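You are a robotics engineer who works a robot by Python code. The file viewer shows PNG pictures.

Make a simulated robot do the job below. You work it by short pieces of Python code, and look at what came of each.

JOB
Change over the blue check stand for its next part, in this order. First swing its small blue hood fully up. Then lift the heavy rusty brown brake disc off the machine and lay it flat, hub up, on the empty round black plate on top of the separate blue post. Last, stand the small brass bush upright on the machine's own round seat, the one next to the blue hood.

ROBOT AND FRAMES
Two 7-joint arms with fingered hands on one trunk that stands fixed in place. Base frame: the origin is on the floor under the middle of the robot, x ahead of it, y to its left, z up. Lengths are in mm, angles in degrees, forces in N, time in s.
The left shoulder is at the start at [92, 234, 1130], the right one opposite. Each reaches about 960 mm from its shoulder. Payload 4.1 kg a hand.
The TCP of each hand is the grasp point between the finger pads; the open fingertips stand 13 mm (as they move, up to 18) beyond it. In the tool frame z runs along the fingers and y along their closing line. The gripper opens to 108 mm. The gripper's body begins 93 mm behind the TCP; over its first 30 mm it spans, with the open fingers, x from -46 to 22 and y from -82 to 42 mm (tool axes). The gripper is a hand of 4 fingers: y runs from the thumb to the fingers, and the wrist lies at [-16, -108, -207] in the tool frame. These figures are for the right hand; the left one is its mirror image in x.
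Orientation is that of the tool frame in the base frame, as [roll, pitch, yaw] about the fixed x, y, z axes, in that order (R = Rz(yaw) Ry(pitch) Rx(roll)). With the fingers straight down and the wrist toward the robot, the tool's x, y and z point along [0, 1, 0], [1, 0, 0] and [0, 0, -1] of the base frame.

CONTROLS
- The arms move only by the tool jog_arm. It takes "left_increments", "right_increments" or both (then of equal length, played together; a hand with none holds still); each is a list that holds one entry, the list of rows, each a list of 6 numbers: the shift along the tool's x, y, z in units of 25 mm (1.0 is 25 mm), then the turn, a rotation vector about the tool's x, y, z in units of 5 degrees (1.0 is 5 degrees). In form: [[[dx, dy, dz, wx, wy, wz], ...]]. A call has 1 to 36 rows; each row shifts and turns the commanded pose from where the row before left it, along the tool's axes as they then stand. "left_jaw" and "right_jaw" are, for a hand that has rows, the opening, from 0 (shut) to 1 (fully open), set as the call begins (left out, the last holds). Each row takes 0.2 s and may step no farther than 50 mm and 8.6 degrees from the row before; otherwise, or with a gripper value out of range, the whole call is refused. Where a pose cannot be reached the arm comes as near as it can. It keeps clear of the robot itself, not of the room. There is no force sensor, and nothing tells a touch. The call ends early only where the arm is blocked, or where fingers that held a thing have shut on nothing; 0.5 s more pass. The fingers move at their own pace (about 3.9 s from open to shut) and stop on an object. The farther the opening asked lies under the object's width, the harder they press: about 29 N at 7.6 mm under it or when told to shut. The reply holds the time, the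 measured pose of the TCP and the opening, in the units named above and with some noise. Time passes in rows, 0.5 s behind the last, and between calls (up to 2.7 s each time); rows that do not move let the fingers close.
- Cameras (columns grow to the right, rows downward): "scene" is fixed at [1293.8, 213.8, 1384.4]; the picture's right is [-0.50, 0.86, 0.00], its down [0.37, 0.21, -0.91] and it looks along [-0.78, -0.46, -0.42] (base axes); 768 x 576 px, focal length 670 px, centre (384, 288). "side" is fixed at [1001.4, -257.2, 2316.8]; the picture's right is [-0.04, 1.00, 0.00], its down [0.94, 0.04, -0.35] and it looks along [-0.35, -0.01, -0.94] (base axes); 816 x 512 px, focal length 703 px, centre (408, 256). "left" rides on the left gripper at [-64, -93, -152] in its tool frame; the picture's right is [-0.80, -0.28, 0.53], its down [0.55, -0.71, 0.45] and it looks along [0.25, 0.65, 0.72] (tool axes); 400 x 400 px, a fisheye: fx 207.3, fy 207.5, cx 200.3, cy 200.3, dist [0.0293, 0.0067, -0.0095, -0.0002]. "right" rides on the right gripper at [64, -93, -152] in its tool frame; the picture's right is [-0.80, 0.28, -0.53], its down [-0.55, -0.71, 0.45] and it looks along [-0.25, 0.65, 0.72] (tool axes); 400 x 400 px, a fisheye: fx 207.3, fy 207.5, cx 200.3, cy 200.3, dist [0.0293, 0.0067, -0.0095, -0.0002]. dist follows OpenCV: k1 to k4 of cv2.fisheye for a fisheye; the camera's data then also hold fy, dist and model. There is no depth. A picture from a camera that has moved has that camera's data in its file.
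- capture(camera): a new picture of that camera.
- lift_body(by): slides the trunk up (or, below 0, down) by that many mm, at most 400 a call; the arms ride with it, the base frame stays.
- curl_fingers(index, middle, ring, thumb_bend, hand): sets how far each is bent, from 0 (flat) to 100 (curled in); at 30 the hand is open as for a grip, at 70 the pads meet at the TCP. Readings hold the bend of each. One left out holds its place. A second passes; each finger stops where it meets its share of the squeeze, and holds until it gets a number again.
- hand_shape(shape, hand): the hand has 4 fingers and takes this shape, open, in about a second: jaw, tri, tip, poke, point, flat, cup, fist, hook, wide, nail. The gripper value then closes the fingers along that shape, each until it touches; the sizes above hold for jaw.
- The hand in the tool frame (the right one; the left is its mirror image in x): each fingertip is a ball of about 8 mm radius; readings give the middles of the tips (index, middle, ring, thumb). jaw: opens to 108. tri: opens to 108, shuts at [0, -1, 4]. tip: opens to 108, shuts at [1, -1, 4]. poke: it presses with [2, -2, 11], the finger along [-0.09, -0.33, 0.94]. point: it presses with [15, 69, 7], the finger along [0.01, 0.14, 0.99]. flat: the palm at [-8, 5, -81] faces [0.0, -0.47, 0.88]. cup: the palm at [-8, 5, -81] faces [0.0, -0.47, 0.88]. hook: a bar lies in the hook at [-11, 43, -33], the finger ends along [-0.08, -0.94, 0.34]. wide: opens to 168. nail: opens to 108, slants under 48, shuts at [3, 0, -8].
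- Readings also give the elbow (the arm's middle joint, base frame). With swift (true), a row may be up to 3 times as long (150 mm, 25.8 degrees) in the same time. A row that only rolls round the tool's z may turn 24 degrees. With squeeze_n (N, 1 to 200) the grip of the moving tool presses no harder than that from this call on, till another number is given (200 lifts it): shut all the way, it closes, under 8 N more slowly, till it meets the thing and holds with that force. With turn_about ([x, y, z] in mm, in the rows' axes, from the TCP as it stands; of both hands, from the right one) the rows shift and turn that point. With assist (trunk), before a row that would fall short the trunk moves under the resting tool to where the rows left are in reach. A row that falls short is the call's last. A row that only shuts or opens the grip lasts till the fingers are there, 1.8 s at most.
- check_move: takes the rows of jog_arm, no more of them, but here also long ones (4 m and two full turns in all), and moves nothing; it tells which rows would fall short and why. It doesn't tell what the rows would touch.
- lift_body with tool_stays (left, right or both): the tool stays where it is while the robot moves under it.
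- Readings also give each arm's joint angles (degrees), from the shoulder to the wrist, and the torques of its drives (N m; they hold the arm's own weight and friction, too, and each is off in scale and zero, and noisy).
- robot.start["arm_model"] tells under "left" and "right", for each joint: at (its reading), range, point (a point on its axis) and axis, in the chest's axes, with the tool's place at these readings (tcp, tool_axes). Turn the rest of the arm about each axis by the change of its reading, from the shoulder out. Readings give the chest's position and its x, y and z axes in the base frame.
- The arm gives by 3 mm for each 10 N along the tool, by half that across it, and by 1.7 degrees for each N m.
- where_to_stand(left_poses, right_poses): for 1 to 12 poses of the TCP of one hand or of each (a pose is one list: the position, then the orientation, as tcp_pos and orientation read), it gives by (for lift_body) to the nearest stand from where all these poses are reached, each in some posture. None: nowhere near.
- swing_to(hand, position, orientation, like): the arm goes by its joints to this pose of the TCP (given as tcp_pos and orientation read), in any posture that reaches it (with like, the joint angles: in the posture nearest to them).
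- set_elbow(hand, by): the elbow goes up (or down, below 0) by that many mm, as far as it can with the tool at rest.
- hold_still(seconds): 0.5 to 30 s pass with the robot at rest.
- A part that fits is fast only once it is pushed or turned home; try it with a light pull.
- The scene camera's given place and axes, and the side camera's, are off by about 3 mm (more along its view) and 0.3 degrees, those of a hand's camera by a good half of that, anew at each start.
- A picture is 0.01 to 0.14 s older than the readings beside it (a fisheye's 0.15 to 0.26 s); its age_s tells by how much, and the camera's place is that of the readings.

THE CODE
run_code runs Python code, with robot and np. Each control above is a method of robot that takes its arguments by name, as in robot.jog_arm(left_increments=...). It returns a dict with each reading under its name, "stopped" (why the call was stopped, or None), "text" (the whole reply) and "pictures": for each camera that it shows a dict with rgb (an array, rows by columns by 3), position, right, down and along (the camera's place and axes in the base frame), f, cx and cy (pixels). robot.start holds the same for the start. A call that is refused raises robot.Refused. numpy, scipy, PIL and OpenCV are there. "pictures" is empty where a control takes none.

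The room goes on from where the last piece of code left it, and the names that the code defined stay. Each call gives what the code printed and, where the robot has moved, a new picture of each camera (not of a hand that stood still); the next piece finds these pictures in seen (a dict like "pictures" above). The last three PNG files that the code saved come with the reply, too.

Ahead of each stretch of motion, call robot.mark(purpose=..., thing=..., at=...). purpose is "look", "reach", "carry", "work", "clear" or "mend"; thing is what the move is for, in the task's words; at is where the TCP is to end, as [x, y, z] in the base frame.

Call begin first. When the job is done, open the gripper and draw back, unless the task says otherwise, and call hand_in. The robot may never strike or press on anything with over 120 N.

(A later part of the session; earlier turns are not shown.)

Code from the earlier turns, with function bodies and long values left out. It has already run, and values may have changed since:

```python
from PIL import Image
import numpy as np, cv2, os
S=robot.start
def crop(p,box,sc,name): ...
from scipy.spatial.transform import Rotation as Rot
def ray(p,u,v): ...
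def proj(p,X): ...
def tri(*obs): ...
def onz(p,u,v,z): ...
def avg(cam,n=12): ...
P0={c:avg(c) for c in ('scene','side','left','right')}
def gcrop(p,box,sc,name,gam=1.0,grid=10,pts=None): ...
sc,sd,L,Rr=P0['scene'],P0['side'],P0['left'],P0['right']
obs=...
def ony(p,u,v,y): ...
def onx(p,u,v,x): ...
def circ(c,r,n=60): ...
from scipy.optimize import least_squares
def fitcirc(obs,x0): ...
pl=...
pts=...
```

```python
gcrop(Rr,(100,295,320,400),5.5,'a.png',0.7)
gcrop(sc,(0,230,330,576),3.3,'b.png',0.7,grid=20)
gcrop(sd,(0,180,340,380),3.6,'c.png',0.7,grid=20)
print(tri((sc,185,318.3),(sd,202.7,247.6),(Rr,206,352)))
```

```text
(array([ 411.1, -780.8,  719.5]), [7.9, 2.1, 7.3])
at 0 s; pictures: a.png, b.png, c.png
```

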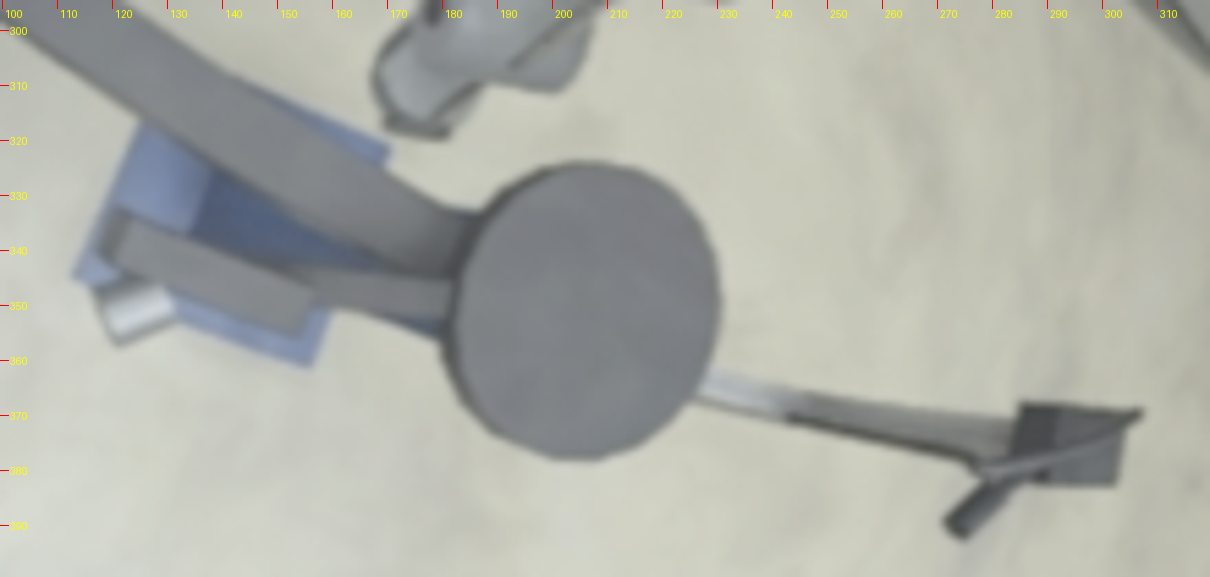

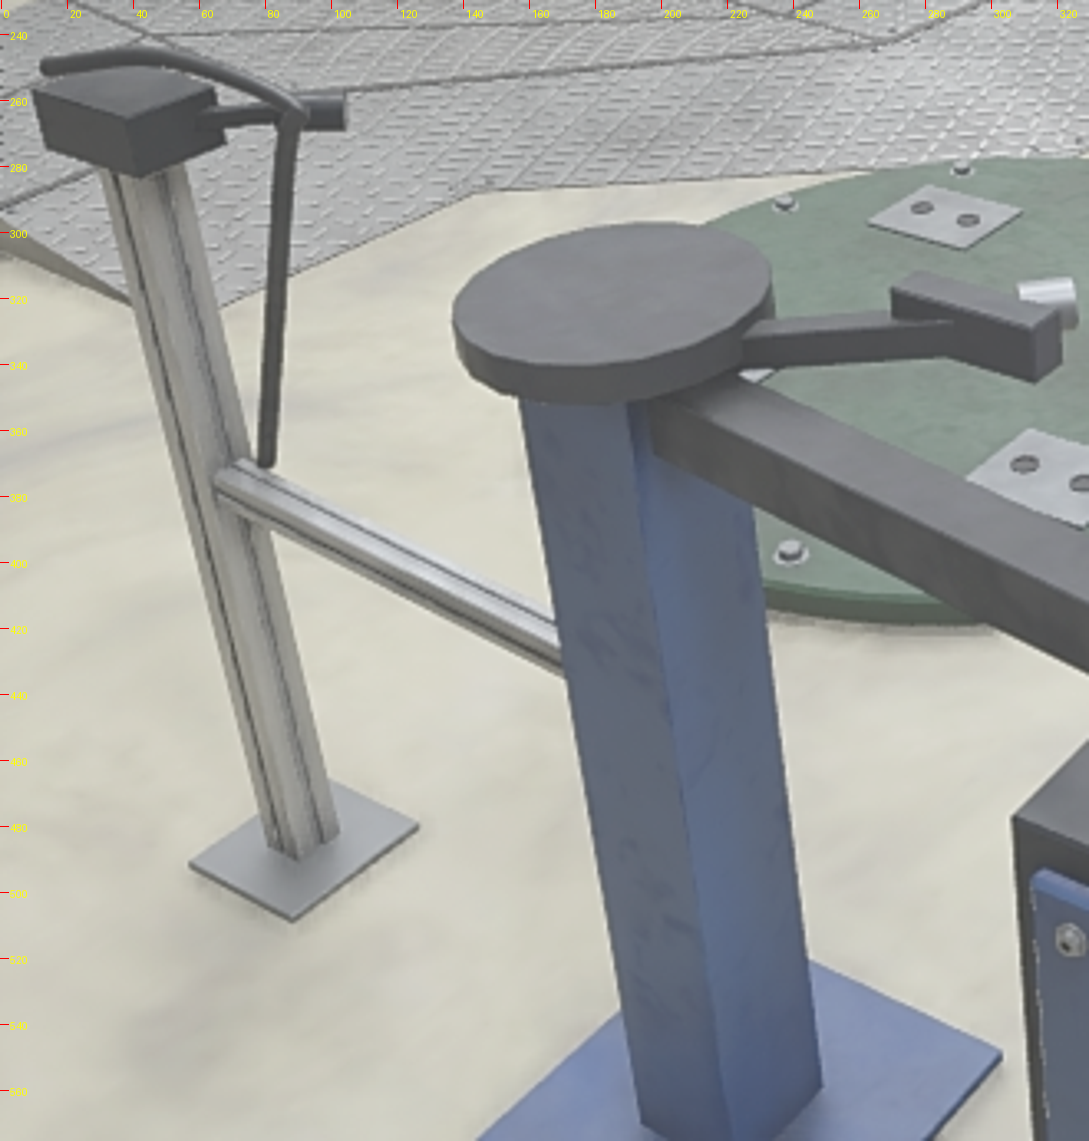

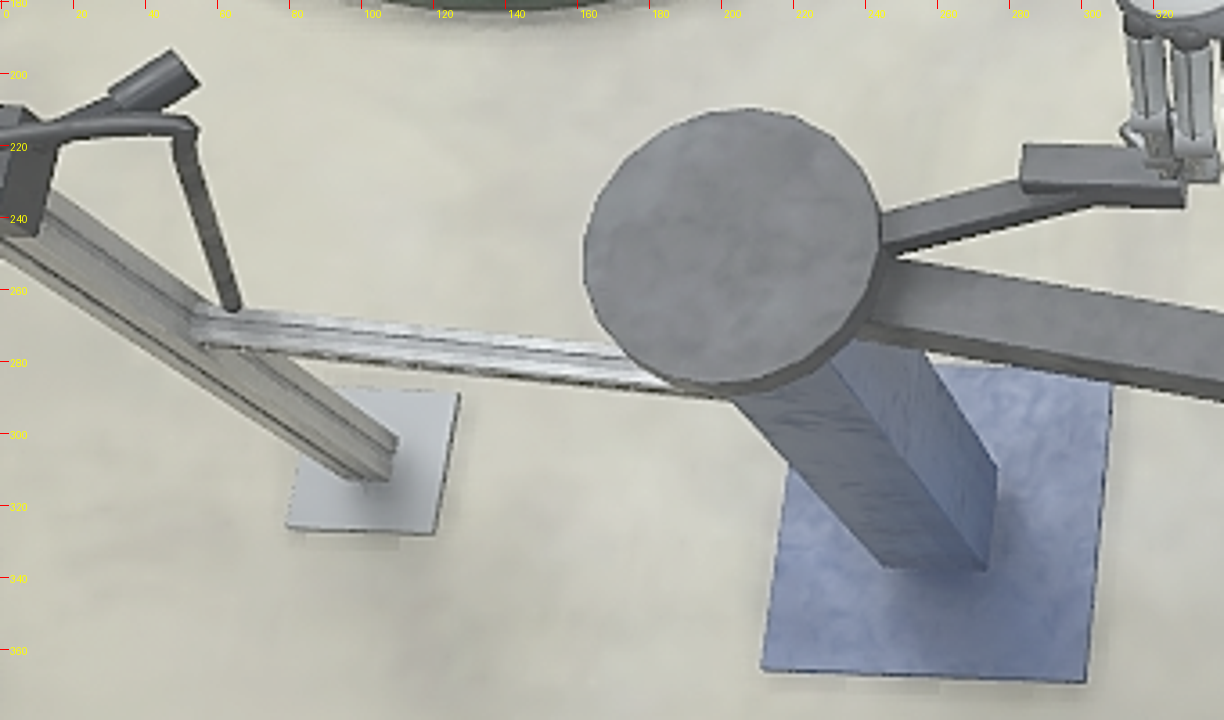

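```python
cams={'sc':sc,'sd':sd,'L':L,'R':Rr}
nm={id(v):k for k,v in cams.items()}
OB={k:[(nm[id(p)],u,v) for p,u,v in o] for k,o in obs.items() if k!='Dlow'}
OB.update({
'b1':[('sc',57,491.3),('sd',79,325.7)],
'b2':[('sc',88,507.2),('sd',120.5,327.5)],
'b3':[('sc',126.3,479.3),('sd',127.5,288.5)],
'b4':[('sc',303,548),('sd',308,285.5),('R',112.7,344.5)],
'b5':[('sd',211,365.3),('R',170.7,321.5)],
'k1':[('sc',269.3,316.5),('sd',282.5,230),('R',157,347)],
'k2':[('sc',278,311.5),('sd',283.8,219.3),('R',154,356)],
'k3':[('sc',312.5,329),('sd',328.7,231),('R',122,333)],
})
CIR={'plate':([(nm[id(p)],u,v) for p,u,v in pl]+[('R',206,323.7),('R',230.6,350),('R',204,378.2),('R',182.3,352),('R',223,330.5),('R',222,371.5)],[411,-780,722,99])}
def adj(p,d,off=0.5):
    q=dict(p);R=Rot.from_rotvec(np.radians(d[3:6])).as_matrix()
    q['position']=np.array(p['position'])+d[:3]
    for k in('right','down','along'):q[k]=R@np.array(p[k])
    q['cx']=p['cx']-off;q['cy']=p['cy']-off
    return q
def bundle(cams,OB,CIR,off=0.5,offh=0.0,verbose=True):
    ck=list(cams);pk=list(OB);rk=list(CIR)
    x0=np.r_[np.zeros(6*len(ck)),np.concatenate([tri(*[(cams[c],u,v) for c,u,v in OB[k]])[0] for k in pk]),np.concatenate([CIR[k][1] for k in rk])]
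    def un(x):
        C={c:adj(cams[c],x[6*i:6*i+6],off if c in('sc','sd') else offh) for i,c in enumerate(ck)}
        n=6*len(ck);Pt={k:x[n+3*i:n+3*i+3] for i,k in enumerate(pk)};n+=3*len(pk)
        return C,Pt,{k:x[n+4*i:n+4*i+4] for i,k in enumerate(rk)}
    def res(x):
        C,Pt,Ci=un(x);r=[]
        for i,c in enumerate(ck):
            s=1 if c in('sc','sd') else .6
            r+=list(x[6*i:6*i+3]/(3*s))+list(x[6*i+3:6*i+6]/(.3*s))
        for k in pk:
            for c,u,v in OB[k]: r+=list((proj(C[c],Pt[k])[0]-[u,v])/.5)
        for k in rk:
            for c,u,v in CIR[k][0]:
                X=onz(C[c],u,v,Ci[k][2]);d=X[:2]-Ci[k][:2];Y=np.r_[Ci[k][:2]+d/np.linalg.norm(d)*Ci[k][3],Ci[k][2]]
                r.append(np.sign(np.linalg.norm(d)-Ci[k][3])*np.linalg.norm(proj(C[c],Y)[0]-[u,v])/.5)
        return np.array(r)
    r=least_squares(res,x0,loss='soft_l1')
    C,Pt,Ci=un(r.x)
    print('cost',r.cost)
    if verbose:
        for i,c in enumerate(ck):print(c,r.x[6*i:6*i+6].round(2))
        for k in pk:print(k,Pt[k].round(1),[np.round(proj(C[c],Pt[k])[0]-[u,v],1).tolist() for c,u,v in OB[k]])
        for k in rk:print(k,Ci[k].round(1))
    return C,Pt,Ci,{c:r.x[6*i:6*i+6] for i,c in enumerate(ck)}
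C,Pt,Ci,DC=bundle(cams,OB,CIR)
```

```text
cost 23.18293032256836
sc [-0.03 -0.38 -0.85 -0.19 -0.16 -0.22]
sd [ 0.38 -0.94 -2.47 -0.03 -0.01  0.18]
L [ 0.29  2.2  -0.4   0.13 -0.02  0.  ]
R [-0.42 -1.09  2.14 -0.12 -0.13  0.05]
A [541.9  12.  945.5] [[-0.1, 0.1], [0.3, -0.2], [0.0, -0.1]]
B [541.6  84.5 945.8] [[-0.2, -0.0], [-0.0, -0.1], [-0.5, 0.1]]
C [673.5  83.9 945.3] [[0.1, -0.0], [-0.3, 0.5], [0.2, -0.0], [-1.3, -0.2]]
D [674.2  12.  945.6] [[-0.1, 0.0], [0.1, 0.0], [0.0, 0.1], [-0.2, -0.1]]
bushtop [757.8 -56.1 862.6] [[0.3, -0.1], [-0.2, 0.3], [0.0, -0.0], [0.3, 0.2]]
h1 [563.4 -81.1 843.3] [[0.1, -0.0], [-0.1, 0.1], [-0.0, 0.0]]
h2 [ 541.6 -148.7  843.5] [[0.2, -0.0], [-0.2, 0.0], [0.1, -0.1]]
h3 [ 470.9 -149.   842.7] [[0.0, -0.0], [-0.2, 0.1], [-0.1, 0.0]]
h4 [448.6 -81.6 843.1] [[-0.0, -0.0], [-0.1, 0.1], [-0.2, 0.0]]
h5 [505.8 -40.4 843.2] [[0.1, -0.0], [-0.1, 0.1], [-0.0, 0.0]]
cab1 [ 700.9 -193.3  821.7] [[-0.1, 0.0], [0.6, -0.3], [0.6, 0.3], [-0.2, -0.1]]
cab2 [ 779.7 -194.3  821.3] [[-0.2, 0.1], [0.4, -0.6], [0.4, -0.2], [0.1, 0.1]]
b1 [  447.9 -1395.      2.6] [[-0.0, 0.0], [0.0, -0.1]]
b2 [  451.  -1250.2    11.5] [[0.2, -0.0], [-0.1, 0.2]]
b3 [  312.  -1254.2     5.9] [[0.3, -0.1], [-0.2, 0.2]]
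b4 [ 271.3 -630.1   12.8] [[-0.7, 0.1], [1.0, -1.2], [0.1, -0.0]]
b5 [ 561.8 -932.3   -4.1] [[-0.0, -0.0], [-0.0, -0.0]]
k1 [ 375.4 -584.5  760.4] [[-0.1, 0.0], [0.2, -0.0], [0.1, 0.1]]
k2 [ 346.8 -585.2  758.9] [[-0.2, -0.0], [-0.0, -0.1], [-0.3, -0.0]]
k3 [ 374.9 -475.5  761.2] [[1.2, -0.1], [-0.5, 0.5], [0.1, 0.0]]
plate [ 414.7 -779.9  726.8   98.8]
at 0 s; pictures: none, as the robot has not moved
```

```python
def Rof(o): return Rot.from_euler('xyz',o,degrees=True).as_matrix()
def pose(r,h): return np.array(r[h+'_tcp_pos'],float),Rof(r[h+'_orientation'])
pR,RR=pose(S,'right');pL,RL=pose(S,'left')
def ontoolx(p,u,v,xt,pp,R):
    o,d=ray(p,u,v);o=R.T@(o-pp);d=R.T@d;return (o+d*(xt-o[0])/d[0]).round(1)
c=C['sc']
for n,(u,v,xt) in {'idxMCP':(293,47,14),'idxPIPface':(292.3,85,24),'idxDIPface':(288.8,105.5,21),'idxtip':(282.5,117.5,9),
 'thMCPface':(325.3,65.5,5),'thIPface':(326.7,88.7,4),'thtip':(322.3,102,-6),'thbase':(320,30,-7),'midMCP':(276.5,46,-12),'midPIP':(271,82,0),'midDIP':(272,105.5,0)}.items():
    print(n,ontoolx(c,u,v,xt,pR,RR))
tips=lambda r,h: np.array(r[h+'_fingertips'])@pose(r,h)[1].T+pose(r,h)[0]
gcrop(C['sd'],(660,170,780,350),6,'a.png',0.8,pts=tips(S,'left'))
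gcrop(C['R'],(150,130,330,330),6,'b.png',0.8,pts=tips(S,'right'))
gcrop(C['sc'],(670,40,768,250),6,'c.png',0.8,pts=tips(S,'left'))
```

```text
idxMCP [ 14.   36.4 -87.4]
idxPIPface [ 24.   56.2 -40.2]
idxDIPface [ 21.   62.9 -13.5]
idxtip [ 9.  63.4  3.9]
thMCPface [  5.  -52.8 -53.3]
thIPface [  4.  -55.6 -19. ]
thtip [ -6.  -56.7   1.8]
thbase [  -7.   -60.  -102.4]
midMCP [-12.   39.4 -87.8]
midPIP [  0.   71.9 -44.6]
midDIP [  0.   73.4 -13.3]
at 0 s; pictures: a.png, b.png, c.png
```

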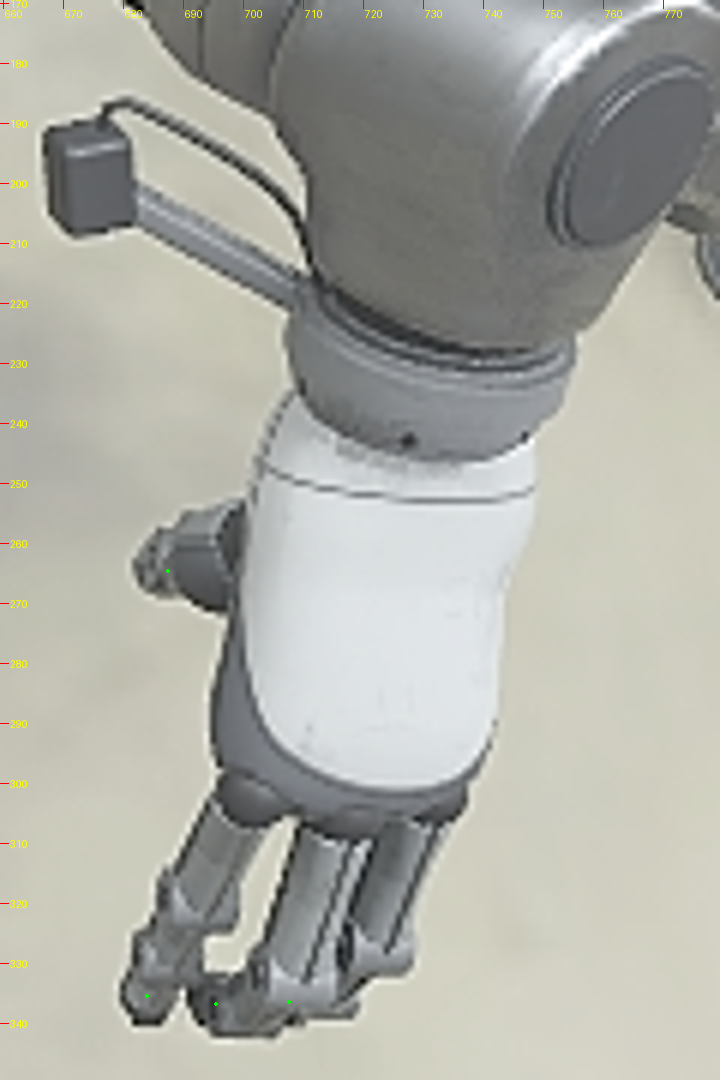

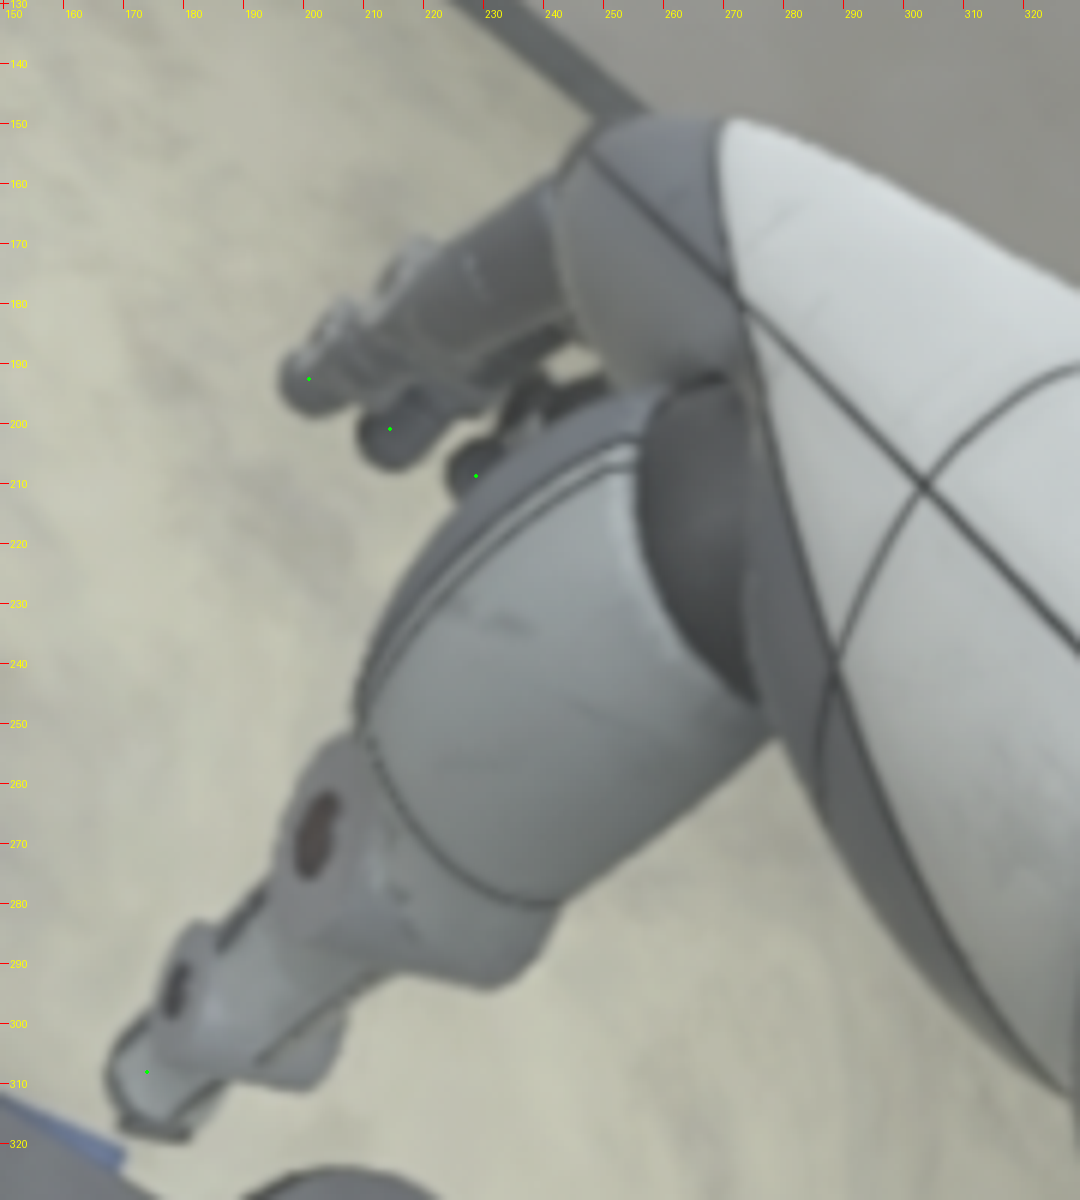

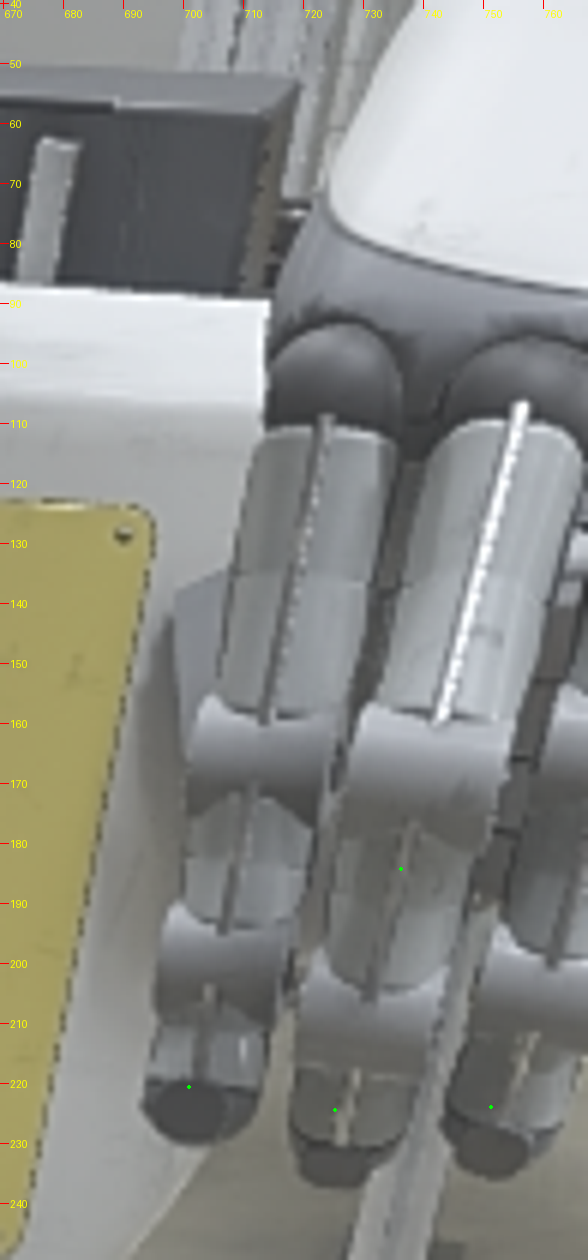

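```python
def tool(X,pp=pR,R=RR): return (R.T@(np.array(X)-pp)).round(1)
for n,a,b in [('IPface',(178.3,294.5),(326.7,88.7)),('MCPface',(201.8,268.5),(325.3,65.5)),('tip',(176,309),(322.3,102)),('base',(277,218),(320,32))]:
    X,e=tri((C['R'],*a),(C['sc'],*b));print(n,tool(X),e)
# small arm: top edge on its +x side, as intersection of planes of two cameras
def plane(p,a,b):
    o,d1=ray(p,*a);_,d2=ray(p,*b);n=np.cross(d1,d2);return o,n/np.linalg.norm(n)
def online(pl_,p,u,v):
    o,d=ray(p,u,v);return o+d*((pl_[0]-o)@pl_[1])/(d@pl_[1])
pl1=plane(C['sd'],(245,247.5),(298,233))
for q in [(224.5,332.3),(250,330),(270,328.3),(287,327)]:
    X=online(pl1,C['sc'],*q);print(X.round(1),np.hypot(X[0]-414.7,X[1]+780).round())
pl2=plane(C['sd'],(245,238.5),(282,229.3))
for q in [(229,326.3),(250,324.8),(269,323.5)]:
    X=online(pl2,C['sc'],*q);print(X.round(1),np.hypot(X[0]-414.7,X[1]+780).round())
pl3=plane(C['sd'],(242,268.5),(339,286))
for q in [(203,349.5),(330,412)]:
    X=online(pl3,C['sc'],*q);print('beam',X.round(1))
pts=np.r_[circ([414.7,-779.9,726.8],98.8),circ([414.7,-779.9,700],98.8)]
gcrop(C['sc'],(125,285,335,375),6,'a.png',0.6,pts=pts)
gcrop(C['sd'],(150,195,340,315),6,'b.png',0.6,pts=pts)
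gcrop(C['R'],(100,295,250,400),8,'c.png',0.7,pts=pts)
```

```text
IPface [  3.8 -55.5 -19.1] [0.3, 0.3]
MCPface [ 10.4 -45.1 -54.4] [0.0, 0.0]
tip [ -8.7 -61.1   2.9] [0.3, 0.3]
base [  10.   -33.  -104.2] [2.7, 2.7]
[ 406.1 -681.7  712.5] 99.0
[ 392.7 -623.3  727.3] 158.0
[ 382.3 -578.9  738.2] 204.0
[ 373.6 -542.2  746.9] 241.0
[ 384.8 -688.1  714.9] 97.0
[ 374.6 -638.6  726.8] 147.0
[ 365.5 -595.1  737.1] 191.0
beam [ 449.8 -703.8  687.3]
beam [ 499.3 -356.6  686.2]
at 0 s; pictures: a.png, b.png, c.png
```

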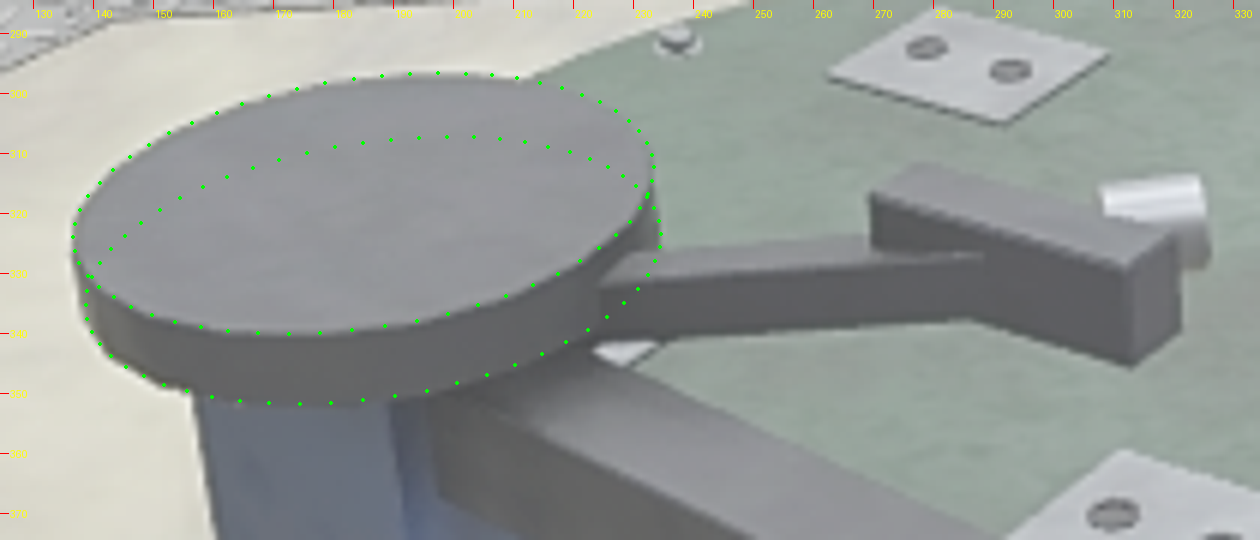

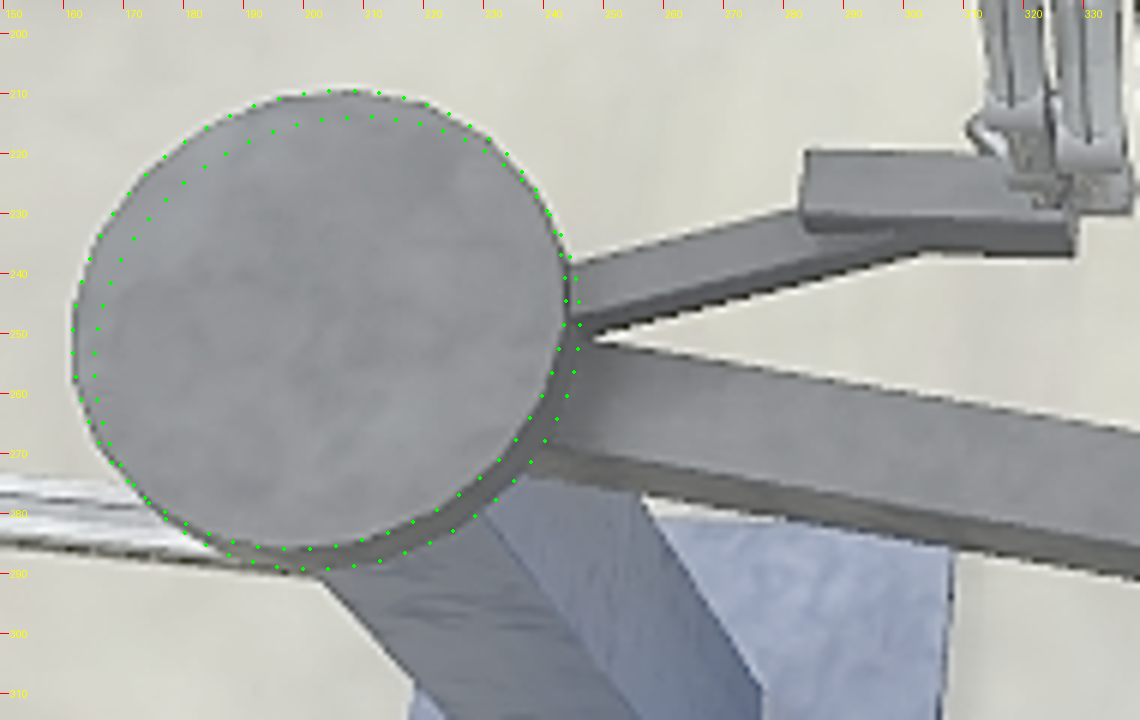

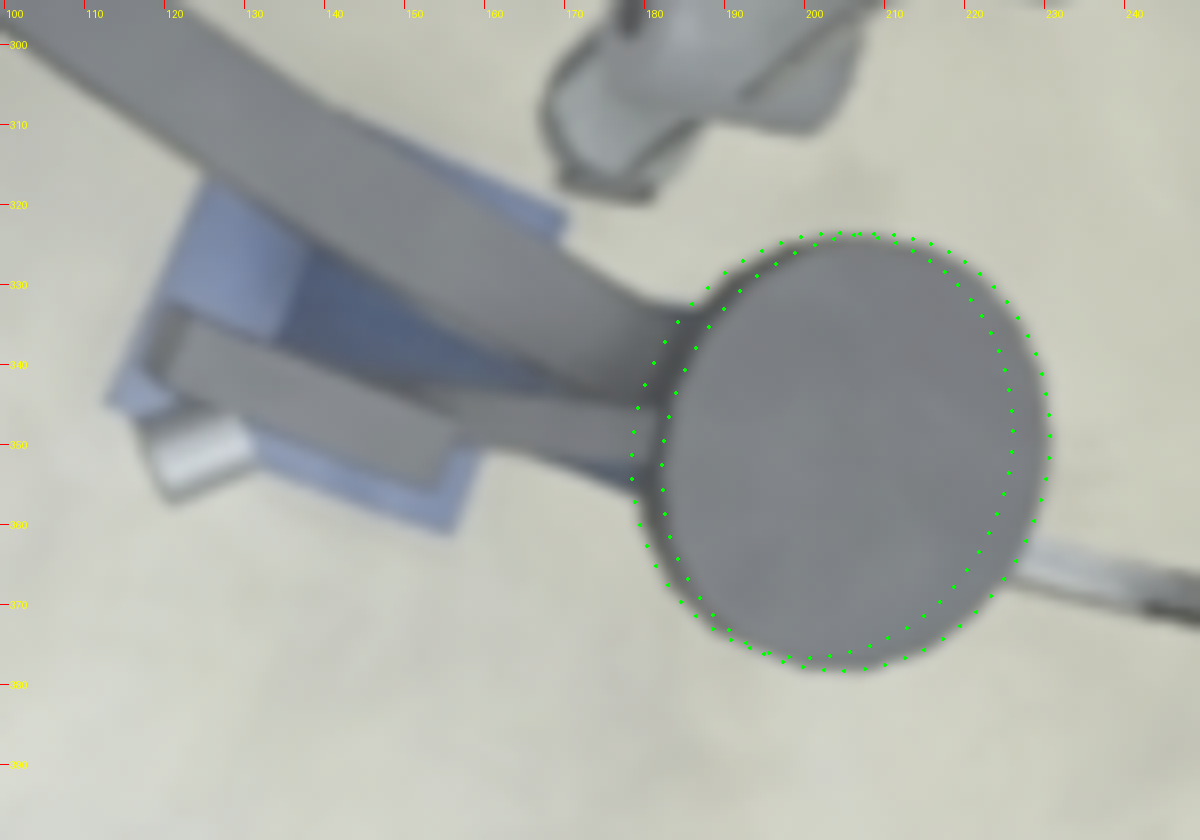

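```python
from scipy.spatial.transform import Slerp
from scipy.interpolate import CubicSpline
def down(phi):  # fingers down, tool y at azimuth phi
    y=np.array([np.cos(np.radians(phi)),np.sin(np.radians(phi)),0]);z=np.array([0,0,-1.]);return np.c_[np.cross(y,z),y,z]
def Ry(a):return Rot.from_euler('y',a,degrees=True).as_matrix()
def Rx(a):return Rot.from_euler('x',a,degrees=True).as_matrix()
def Rz(a):return Rot.from_euler('z',a,degrees=True).as_matrix()
CMD={'left':pose(S,'left'),'right':pose(S,'right')}
def rows(start,poses):
    p,R=start;out=[]
    for q,Q in poses:
        out.append([float(x) for x in np.r_[R.T@(np.array(q)-p)/25,np.degrees(Rot.from_matrix(R.T@Q).as_rotvec())/5]]);p,R=np.array(q,float),Q
    return out
def ease(n,a=0.3):
    t=(np.arange(n)+.5)/n;v=np.minimum(1,np.minimum(t,1-t)/a);return np.cumsum(v)/v.sum()
def path(start,end,n,via=None):
    p,R=start;q,Q=end;sl=Slerp([0,1],Rot.from_matrix([R,Q]));cp=[np.array(p,float)]+[np.array(v,float) for v in(via or[])]+[np.array(q,float)]
    out=[]
    for s in np.clip(ease(n),0,1):
        c=cp
        while len(c)>1:c=[(1-s)*a+s*b for a,b in zip(c[:-1],c[1:])]
        out.append((c[0],sl(s).as_matrix()))
    return out
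def show(r,hs=('left','right')):
    print('t',r['time_s'],'stopped',r['stopped'],'chest',r.get('chest position'))
    for h in hs:
        print(h,{k[len(h)+1:]:v for k,v in r.items() if k.startswith(h+'_')})
LOG=[]
def go(left=None,right=None,**kw):
    a={}
    if left:a['left_increments']=[rows(CMD['left'],left)]
    if right:a['right_increments']=[rows(CMD['right'],right)]
    r=robot.jog_arm(**a,**kw)
    if left:CMD['left']=left[-1]
    if right:CMD['right']=right[-1]
    LOG.append(r);show(r,[h for h,v in(('left',left),('right',right)) if v])
    if r['stopped']:print(r['text'])
    return r
def chk(left=None,right=None):
    a={}
    if left:a['left_increments']=[rows(CMD['left'],left)]
    if right:a['right_increments']=[rows(CMD['right'],right)]
    r=robot.check_move(**a);print(r['text']);return r
H=np.array([548,48,940.])
G0=np.array([645,48,925.])
RG=Ry(20)@down(-90)
arc=[(H+Ry(-a)@(G0-H),Ry(-a)@RG) for a in range(0,111,10)]
r=chk(left=[(G0-RG[:,2]*80,RG)]+arc);print(r.keys())
D0=np.array([506,-100.2,843.1])
for phi,phi2 in[(0,-40),(30,-30),(-30,-60),(-68,-90),(60,0)]:
    u=down(phi)[:,1];g=D0+u*45+[0,0,-40];u2=down(phi2)[:,1];e=np.array([416,-787,755])+u2*45
    print(phi);chk(right=[(g+[0,0,100],down(phi)),(g,down(phi)),(g+[0,0,40],down(phi)),(e+[0,0,100],down(phi2)),(e,down(phi2))])
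```

```text
every row is in reach
left fingertips at the last pose, as now bent (base frame): [[531.0, -12.0, 1028.0], [531.0, -13.0, 1047.0], [527.0, -13.0, 1065.0], [530.0, 110.0, 1044.0]]
dict_keys(['stopped', 'text', 'every row is in reach', 'left fingertips at the last pose, as now bent (base frame)', 'pictures'])
0
right hand would fall short: row 1, 2, 3, 4 (row 1: joint 1, 2 at its end (1 is at the shoulder); short by 99.0 mm and 0.0 degrees; another posture of the arm reaches the last pose; with assist the robot looks for a place from which the rows are in reach)
right fingertips at the last pose, as now bent (base frame): [[501.0, -848.0, 753.0], [489.0, -863.0, 753.0], [478.0, -877.0, 757.0], [397.0, -782.0, 755.0]]
30
right hand would fall short: row 1, 2, 3, 4, 5 (row 1: joint 1, 2 at its end (1 is at the shoulder); short by 86.0 mm and 5.0 degrees; another posture of the arm reaches the last pose; with assist the robot looks for a place from which the rows are in reach)
right fingertips at the last pose, as now bent (base frame): [[510.0, -832.0, 753.0], [501.0, -849.0, 753.0], [492.0, -865.0, 757.0], [397.0, -785.0, 755.0]]
-30
right hand would fall short: row 1, 2, 3, 4, 5 (row 1: joint 1, 2 at its end (1 is at the shoulder); short by 117.0 mm and 9.0 degrees; another posture of the arm reaches the last pose; with assist the robot looks for a place from which the rows are in reach)
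right fingertips at the last pose, as now bent (base frame): [[474.0, -874.0, 753.0], [458.0, -885.0, 753.0], [443.0, -893.0, 757.0], [400.0, -776.0, 755.0]]
-68
right hand would fall short: row 1, 2, 3, 4, 5 (row 1: joint 1, 2 at its end (1 is at the shoulder); short by 141.0 mm and 24.0 degrees; another posture of the arm reaches the last pose; with assist the robot looks for a place from which the rows are in reach)
right fingertips at the last pose, as now bent (base frame): [[422.0, -893.0, 753.0], [403.0, -894.0, 753.0], [385.0, -894.0, 757.0], [407.0, -771.0, 755.0]]
60
right hand would fall short: row 1, 2, 3, 4, 5 (row 1: joint 1, 2, 7 at its end (1 is at the shoulder); short by 91.0 mm and 12.0 degrees; another posture of the arm reaches the last pose; with assist the robot looks for a place from which the rows are in reach)
right fingertips at the last pose, as now bent (base frame): [[520.0, -778.0, 753.0], [521.0, -797.0, 753.0], [521.0, -815.0, 757.0], [398.0, -794.0, 755.0]]
at 0 s; pictures: scene, side
```

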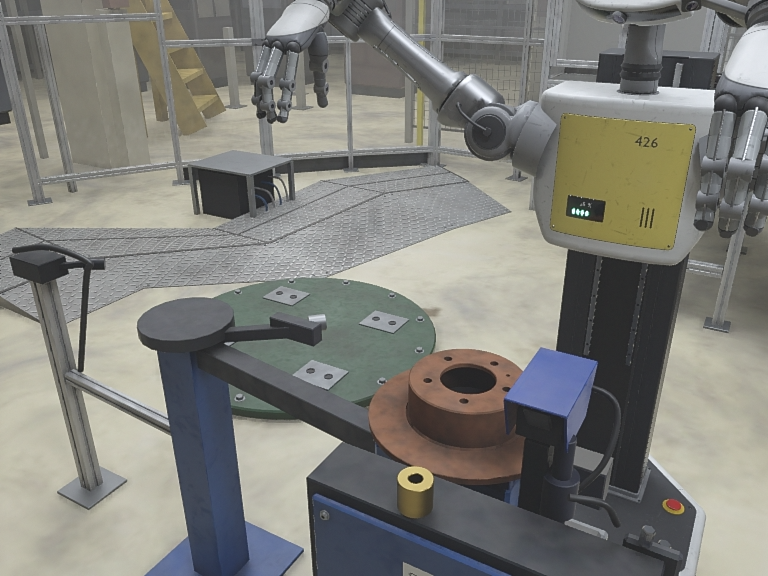

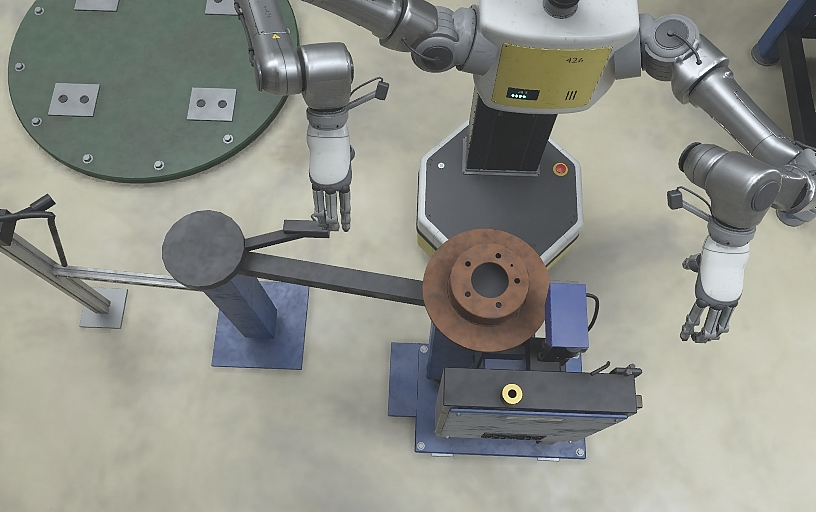

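```python
AM=S['arm_model']
def rotm(a,t):
    K=np.array([[0,-a[2],a[1]],[a[2],0,-a[0]],[-a[1],a[0],0]]);return np.eye(3)+np.sin(t)*K+(1-np.cos(t))*K@K
AMn={h:{k:np.array(v,float) for k,v in AM[h].items()} for h in AM}
for h in AMn: AMn[h]['axis']/=np.linalg.norm(AMn[h]['axis'],axis=1)[:,None]
CH=(np.array(S['chest position']),np.array(S['chest axes']).T)
def fk(h,q,dz=0,ch=None):
    m=AMn[h];ch=ch or CH;R=ch[1].copy();t=ch[0]+[0,0,dz];P=[];A=[]
    for i in range(7):
        a=m['axis'][i];p=m['point'][i];P.append(R@p+t);A.append(R@a)
        Ri=rotm(a,np.radians(q[i]-m['at'][i]));t=t+R@(p-Ri@p);R=R@Ri
    return R@m['tcp']+t,R@m['tool_axes'].T,np.array(P),np.array(A)
def jac(p,P,A): return np.r_[np.cross(A,p-P).T,A.T*200]
def ik(h,q,tp,tR,dz=0,it=60,cen=0.0):
    q=np.array(q,float);rg=AMn[h]['range'];mid=rg.mean(1);hw=(rg[:,1]-rg[:,0])/2
    for k in range(it):
        p,R,P,A=fk(h,q,dz);e=np.r_[tp-p,200*Rot.from_matrix(tR@R.T).as_rotvec()]
        if np.linalg.norm(e)<.05 and k>0:break
        J=jac(p,P,A);w=np.ones(7)
        for _ in range(2):
            Jw=J*w;Ji=Jw.T@np.linalg.inv(Jw@Jw.T+100*np.eye(6));dq=np.degrees(Ji@e)
            if cen and k<3:dq+=(np.eye(7)-Ji@Jw)@(-cen*((q-mid)/hw)**3*w)
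            bad=((q+dq<rg[:,0])|(q+dq>rg[:,1]))&(w>0)
            if not bad.any():break
            w[bad]=0
        dq*=min(1,15/max(abs(dq).max(),1e-9));q=np.clip(q+dq,rg[:,0],rg[:,1])
    return q,np.linalg.norm(e)
np.set_printoptions(suppress=True,linewidth=160)
print(fk('right',S['right_joint angles'])[0],fk('left',S['left_joint angles'])[0])
rng=np.random.default_rng(0)
def sols(h,tp,tR,dz=0,n=60):
    rg=AMn[h]['range'];out=[]
    for i in range(n):
        q,e=ik(h,rng.uniform(rg[:,0],rg[:,1]),tp,tR,dz,100)
        if e<.5:out.append(q)
    return sorted(out,key=lambda q:(np.sign(q[5]),q[0]))
g=D0+[45,0,-40]
for q in sols('right',g,down(0)):print(q.round(),fk('right',q)[2][3].round())
q=np.array(S['right_joint angles'])
for p_,R_ in path(CMD['right'],(g+[0,0,100],down(0)),14):
    q,e=ik('right',q,p_,R_);print(p_.round(),q.round(),round(e),fk('right',q)[2][3].round())
```

```text
[ 475.05884498 -392.98961938 1207.49130072] [ 643.76925617  188.42602074 1202.66244007]
[  18.  -23.  -10.  118.  -28. -101.    2.] [198. -78. 784.]
[  18.  -23.  -10.  118.  -28. -101.    2.] [198. -77. 784.]
[  19.  -14.  -17.  120.  -22. -104.   11.] [ 210. -129.  768.]
[ 53.  46. -71. 131.  27. -93.  90.] [ 374. -448.  972.]
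[ 62.  50. -82. 131.  29. -87.  98.] [ 392. -453. 1025.]
[ 72.  52. -94. 132.  31. -81. 107.] [ 408. -448. 1083.]
[ 76.  52. -98. 132.  31. -79. 110.] [ 413. -444. 1102.]
[ 107.   44. -135.  131.   27.  -57.  138.] [ 436. -351. 1257.]
[ 17. -23.  10. 128. 160. 101. 162.] [196. -88. 778.]
[ 18. -20.   8. 128. 161. 103. 165.] [ 200. -104.  773.]
[  40.   35.  -33.  120. -153.  101. -126.] [ 341. -412.  888.]
[  68.   50.  -71.  118. -137.   82.  -96.] [ 409. -443. 1068.]
[ 103.   44. -113.  116. -130.   59.  -68.] [ 440. -353. 1245.]
[ 117.   32. -131.  116. -131.   45.  -50.] [ 433. -258. 1311.]
[ 119.   31. -133.  116. -132.   44.  -47.] [ 431. -244. 1318.]
[ 124.   23. -140.  116. -135.   38.  -35.] [ 419. -189. 1335.]
[ 479. -390. 1202.] [  11.  123.   12.  102.  -64.   68. -159.] 0 [  83. -554. 1330.]
[ 482. -379. 1191.] [   9.  125.   12.  104.  -64.   66. -157.] 0 [  85. -550. 1336.]
[ 486. -362. 1173.] [   6.  127.   13.  107.  -65.   61. -154.] 0 [  90. -541. 1347.]
[ 492. -337. 1147.] [   1.  131.   14.  110.  -65.   55. -150.] 0 [ 100. -525. 1365.]
[ 500. -307. 1116.] [  -6.  136.   16.  113.  -66.   47. -144.] 0 [ 118. -500. 1388.]
[ 507. -277. 1085.] [ -12.  142.   18.  116.  -68.   39. -137.] 0 [ 142. -469. 1409.]
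[ 515. -247. 1054.] [ -23.  143.   30.  116.  -77.   40. -125.] 0 [ 181. -464. 1400.]
[ 522. -217. 1024.] [ -37.  144.   45.  116.  -87.   45. -114.] 0 [ 224. -462. 1379.]
[ 529. -187.  993.] [ -51.  146.   60.  116.  -97.   51. -105.] 0 [ 268. -458. 1348.]
[ 537. -157.  962.] [ -66.  146.   76.  117. -105.   59. -100.] 113 [ 297. -470. 1301.]
[ 543. -132.  936.] [ -66.  146.   87.  117. -111.   61.  -99.] 40 [ 295. -468. 1307.]
[ 547. -114.  918.] [ -66.  146.   69.  119. -111.   45.  -94.] 126 [ 298. -472. 1298.]
[ 550. -104.  907.] [ -66.  146.   69.  119. -113.   44.  -93.] 141 [ 298. -472. 1298.]
[ 551. -100.  903.] [ -66.  146.   69.  119. -113.   43.  -93.] 146 [ 298. -472. 1298.]
at 0 s; pictures: none, as the robot has not moved
```

```python
q0=np.array(S['right_joint angles'])
for phi,phi2 in[(0,-40),(0,-20),(30,-30),(30,0),(-30,-60),(60,0)]:
    u=down(phi)[:,1];g=D0+u*45+[0,0,-40];u2=down(phi2)[:,1];e=np.array([416,-787,755])+u2*45
    q,er=ik('right',[68,50,-71,118,-137,82,-96],g+[0,0,120],down(phi));print('phi',phi,phi2,q.round(),er.round(1))
    if phi2 in(-40,-30):
        for s in np.linspace(0,1,9):print('   sw',fk('right',q0+(q-q0)*s)[0].round(),fk('right',q0+(q-q0)*s)[1][:,2].round(2))
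    ps=path((g+[0,0,120],down(phi)),(g,down(phi)),4)+path((g,down(phi)),(e,down(phi2)),24,via=[g+[0,0,80],e+[0,0,200]])
    for i,(p_,R_) in enumerate(ps):
        q,er=ik('right',q,p_,R_)
        if i%6==3:
            p,R,P,A=fk('right',q);com=p-R[:,1]*45
            print('  ',p_.round(),q.round(),round(er),P[3].round(),(np.cross(A,com-P)[:,2]*.035).round(1))
```

```text
phi 0 -40 [  79.   54.  -64.  119. -122.   88. -100.] 0.0
   sw [ 475. -393. 1207.] [ 0. -0. -1.]
   sw [ 480. -417. 1158.] [-0.03  0.09 -1.  ]
   sw [ 492. -415. 1104.] [-0.06  0.16 -0.99]
   sw [ 509. -390. 1053.] [-0.1   0.21 -0.97]
   sw [ 528. -346. 1009.] [-0.13  0.22 -0.97]
   sw [ 543. -289.  975.] [-0.15  0.2  -0.97]
   sw [ 552. -225.  950.] [-0.14  0.15 -0.98]
   sw [ 555. -161.  934.] [-0.09  0.08 -0.99]
   sw [ 551. -100.  923.] [ 0.  0. -1.]
   [ 551. -100.  803.] [  69.   50.  -71.  118. -137.   82.  -96.] 0 [ 409. -443. 1069.] [14.6  2.3 12.5  2.1 -0.3 -0.7  0.3]
   [ 545. -143.  837.] [  70.   57.  -68.  122. -132.   85.  -94.] 0 [ 390. -474. 1095.] [14.4  2.8 12.3  1.2 -0.3 -0.6  0.3]
   [ 501. -458.  884.] [  57.  104.  -67.  119. -116.   53. -114.] 0 [ 136. -605. 1217.] [13.   7.2 12.1 -2.1  0.5 -1.3  0.3]
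   [ 456. -773.  827.] [  -7.  106.  -34.   74.  -65.   22. -172.] 0 [  92. -612. 1198.] [11.6 17.3 11.8 -5.5  2.3 -2.3  0.3]
   [ 450. -816.  755.] [  -1.   93.  -32.   62.  -78.   26. -168.] 0 [  95. -623. 1113.] [11.5 19.1 12.2 -3.6  2.3 -2.3  0.3]
phi 0 -20 [  79.   54.  -64.  119. -122.   88. -100.] 0.0
   [ 551. -100.  803.] [  69.   50.  -71.  118. -137.   82.  -96.] 0 [ 409. -443. 1069.] [14.6  2.3 12.5  2.1 -0.3 -0.7  0.3]
   [ 545. -142.  837.] [  70.   57.  -68.  122. -132.   83.  -96.] 0 [ 387. -478. 1097.] [14.4  2.8 12.3  1.1 -0.3 -0.7  0.3]
   [ 505. -451.  884.] [  57.  105.  -69.  117. -111.   45. -128.] 0 [ 132. -605. 1219.] [13.   7.2 12.3 -2.   1.1 -1.7  0.3]
   [ 464. -760.  827.] [ 104.  109. -147.   81.  -78.   14. -171.] 38 [ 104. -604. 1226.] [11.7 -1.1 11.5 -5.1  1.6 -2.5  0. ]
   [ 458. -802.  755.] [ -18.   90.   -7.   67.  -94.   27. -171.] 62 [  57. -623. 1104.] [10.8 17.5 13.3 -2.3  1.6 -2.6  0. ]
phi 30 -30 [  79.   59.  -67.  117. -113.   65. -130.] 0.0
   sw [ 475. -393. 1207.] [ 0. -0. -1.]
   sw [ 486. -415. 1164.] [ 0.01  0.07 -1.  ]
   sw [ 504. -412. 1116.] [-0.    0.14 -0.99]
   sw [ 525. -385. 1069.] [-0.02  0.18 -0.98]
   sw [ 545. -338. 1027.] [-0.04  0.2  -0.98]
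   sw [ 559. -277.  993.] [-0.06  0.19 -0.98]
   sw [ 564. -208.  966.] [-0.07  0.15 -0.99]
   sw [ 559. -140.  943.] [-0.05  0.08 -1.  ]
   sw [545. -78. 923.] [ 0.  0. -1.]
   [545. -78. 803.] [  69.   54.  -73.  115. -128.   59. -126.] 0 [ 396. -465. 1080.] [14.6  2.3 13.1  2.1  0.9 -1.7  0.3]
   [ 540. -121.  837.] [  69.   61.  -70.  120. -127.   65. -119.] 0 [ 373. -495. 1106.] [14.3  2.7 12.8  1.1  0.5 -1.5  0.3]
   [ 500. -444.  884.] [  57.  106.  -72.  116. -103.   37. -143.] 0 [ 124. -605. 1223.] [12.8  7.1 12.2 -1.9  1.7 -2.   0.3]
   [ 460. -766.  827.] [ -25.   88.   14.   74. -100.   41. -169.] 48 [  38. -622. 1105.] [11.3 15.1 14.6 -0.5  1.9 -2.5  0.1]
   [ 455. -810.  755.] [ -13.   85.   -4.   65.  -98.   34. -169.] 35 [  62. -621. 1072.] [11.3 17.9 13.6 -0.5  2.  -2.4  0.2]
phi 30 0 [  79.   59.  -67.  117. -113.   65. -130.] 0.0
   [545. -78. 803.] [  69.   54.  -73.  115. -128.   59. -126.] 0 [ 396. -465. 1080.] [14.6  2.3 13.1  2.1  0.9 -1.7  0.3]
   [ 540. -120.  837.] [  70.   62.  -70.  119. -125.   61. -125.] 0 [ 370. -498. 1109.] [14.3  2.8 12.8  1.1  0.8 -1.6  0.3]
   [ 503. -432.  884.] [  46.  106.  -63.  113.  -87.   32. -171.] 3 [ 124. -607. 1214.] [13.   7.8 12.4 -1.5  2.4 -2.3  0.3]
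   [ 466. -745.  827.] [  49.  110.  -90.   89.  -92.    9. -171.] 78 [  96. -606. 1224.] [11.7 13.6 11.7 -5.   1.  -2.5 -0.3]
   [ 461. -787.  755.] [  40.  102.  -89.   78.  -90.    2. -171.] 77 [ 125. -614. 1181.] [11.5 16.1 10.2 -5.6  1.  -2.5 -0.4]
phi -30 -60 [  78.   48.  -61.  117. -123.  110.  -75.] 0.0
   [ 545. -123.  803.] [  68.   44.  -69.  115. -136.  104.  -71.] 0 [ 424. -413. 1053.] [14.6  2.3 11.7  2.2 -0.4  0.3  0.3]
   [ 539. -165.  837.] [  69.   51.  -66.  119. -132.  106.  -70.] 0 [ 408. -447. 1077.] [14.4  2.8 11.5  1.4 -0.4  0.3  0.3]
   [ 492. -474.  884.] [  55.  100.  -61.  121. -121.   74.  -90.] 0 [ 158. -605. 1201.] [13.   7.3 11.9 -1.9 -0.3 -0.4  0.3]
   [ 445. -784.  827.] [  40.  108.  -76.   78.  -96.   33. -125.] 0 [ 108. -608. 1213.] [11.7 15.9 11.3 -5.5  1.1 -1.6  0.3]
   [ 438. -826.  755.] [  36.   99.  -80.   66.  -93.   27. -126.] 0 [ 138. -615. 1163.] [11.5 17.6  9.8 -6.   1.2 -1.7  0.3]
phi 60 0 [  79.   61.  -73.  111.  -92.   50. -172.] 0.0
   [528. -61. 803.] [  70.   56.  -78.  108. -104.   41. -170.] 0 [ 392. -471. 1089.] [14.6  2.4 13.3  2.3  2.5 -2.3  0.3]
   [ 524. -105.  837.] [  71.   64.  -76.  114. -107.   44. -160.] 0 [ 364. -505. 1118.] [14.2  2.9 12.9  1.3  2.2 -2.2  0.3]
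   [ 495. -424.  884.] [ 124.  102. -147.  116.  -97.   22. -168.] 37 [ 148. -590. 1262.] [12.8 -0.7 11.4 -1.5  1.6 -2.2  0. ]
   [ 465. -744.  827.] [ 104.  109. -147.   87. -100.    6. -168.] 87 [ 103. -604. 1226.] [11.7 -0.9 11.6 -4.7  0.8 -2.5 -0.4]
   [ 461. -787.  755.] [  81.   89. -143.   57. -159.  -34.  -85.] 0 [ 226. -589. 1187.] [11.5  6.5  4.4 -8.4  0.4 -0.3  0.3]
at 0 s; pictures: none, as the robot has not moved
```

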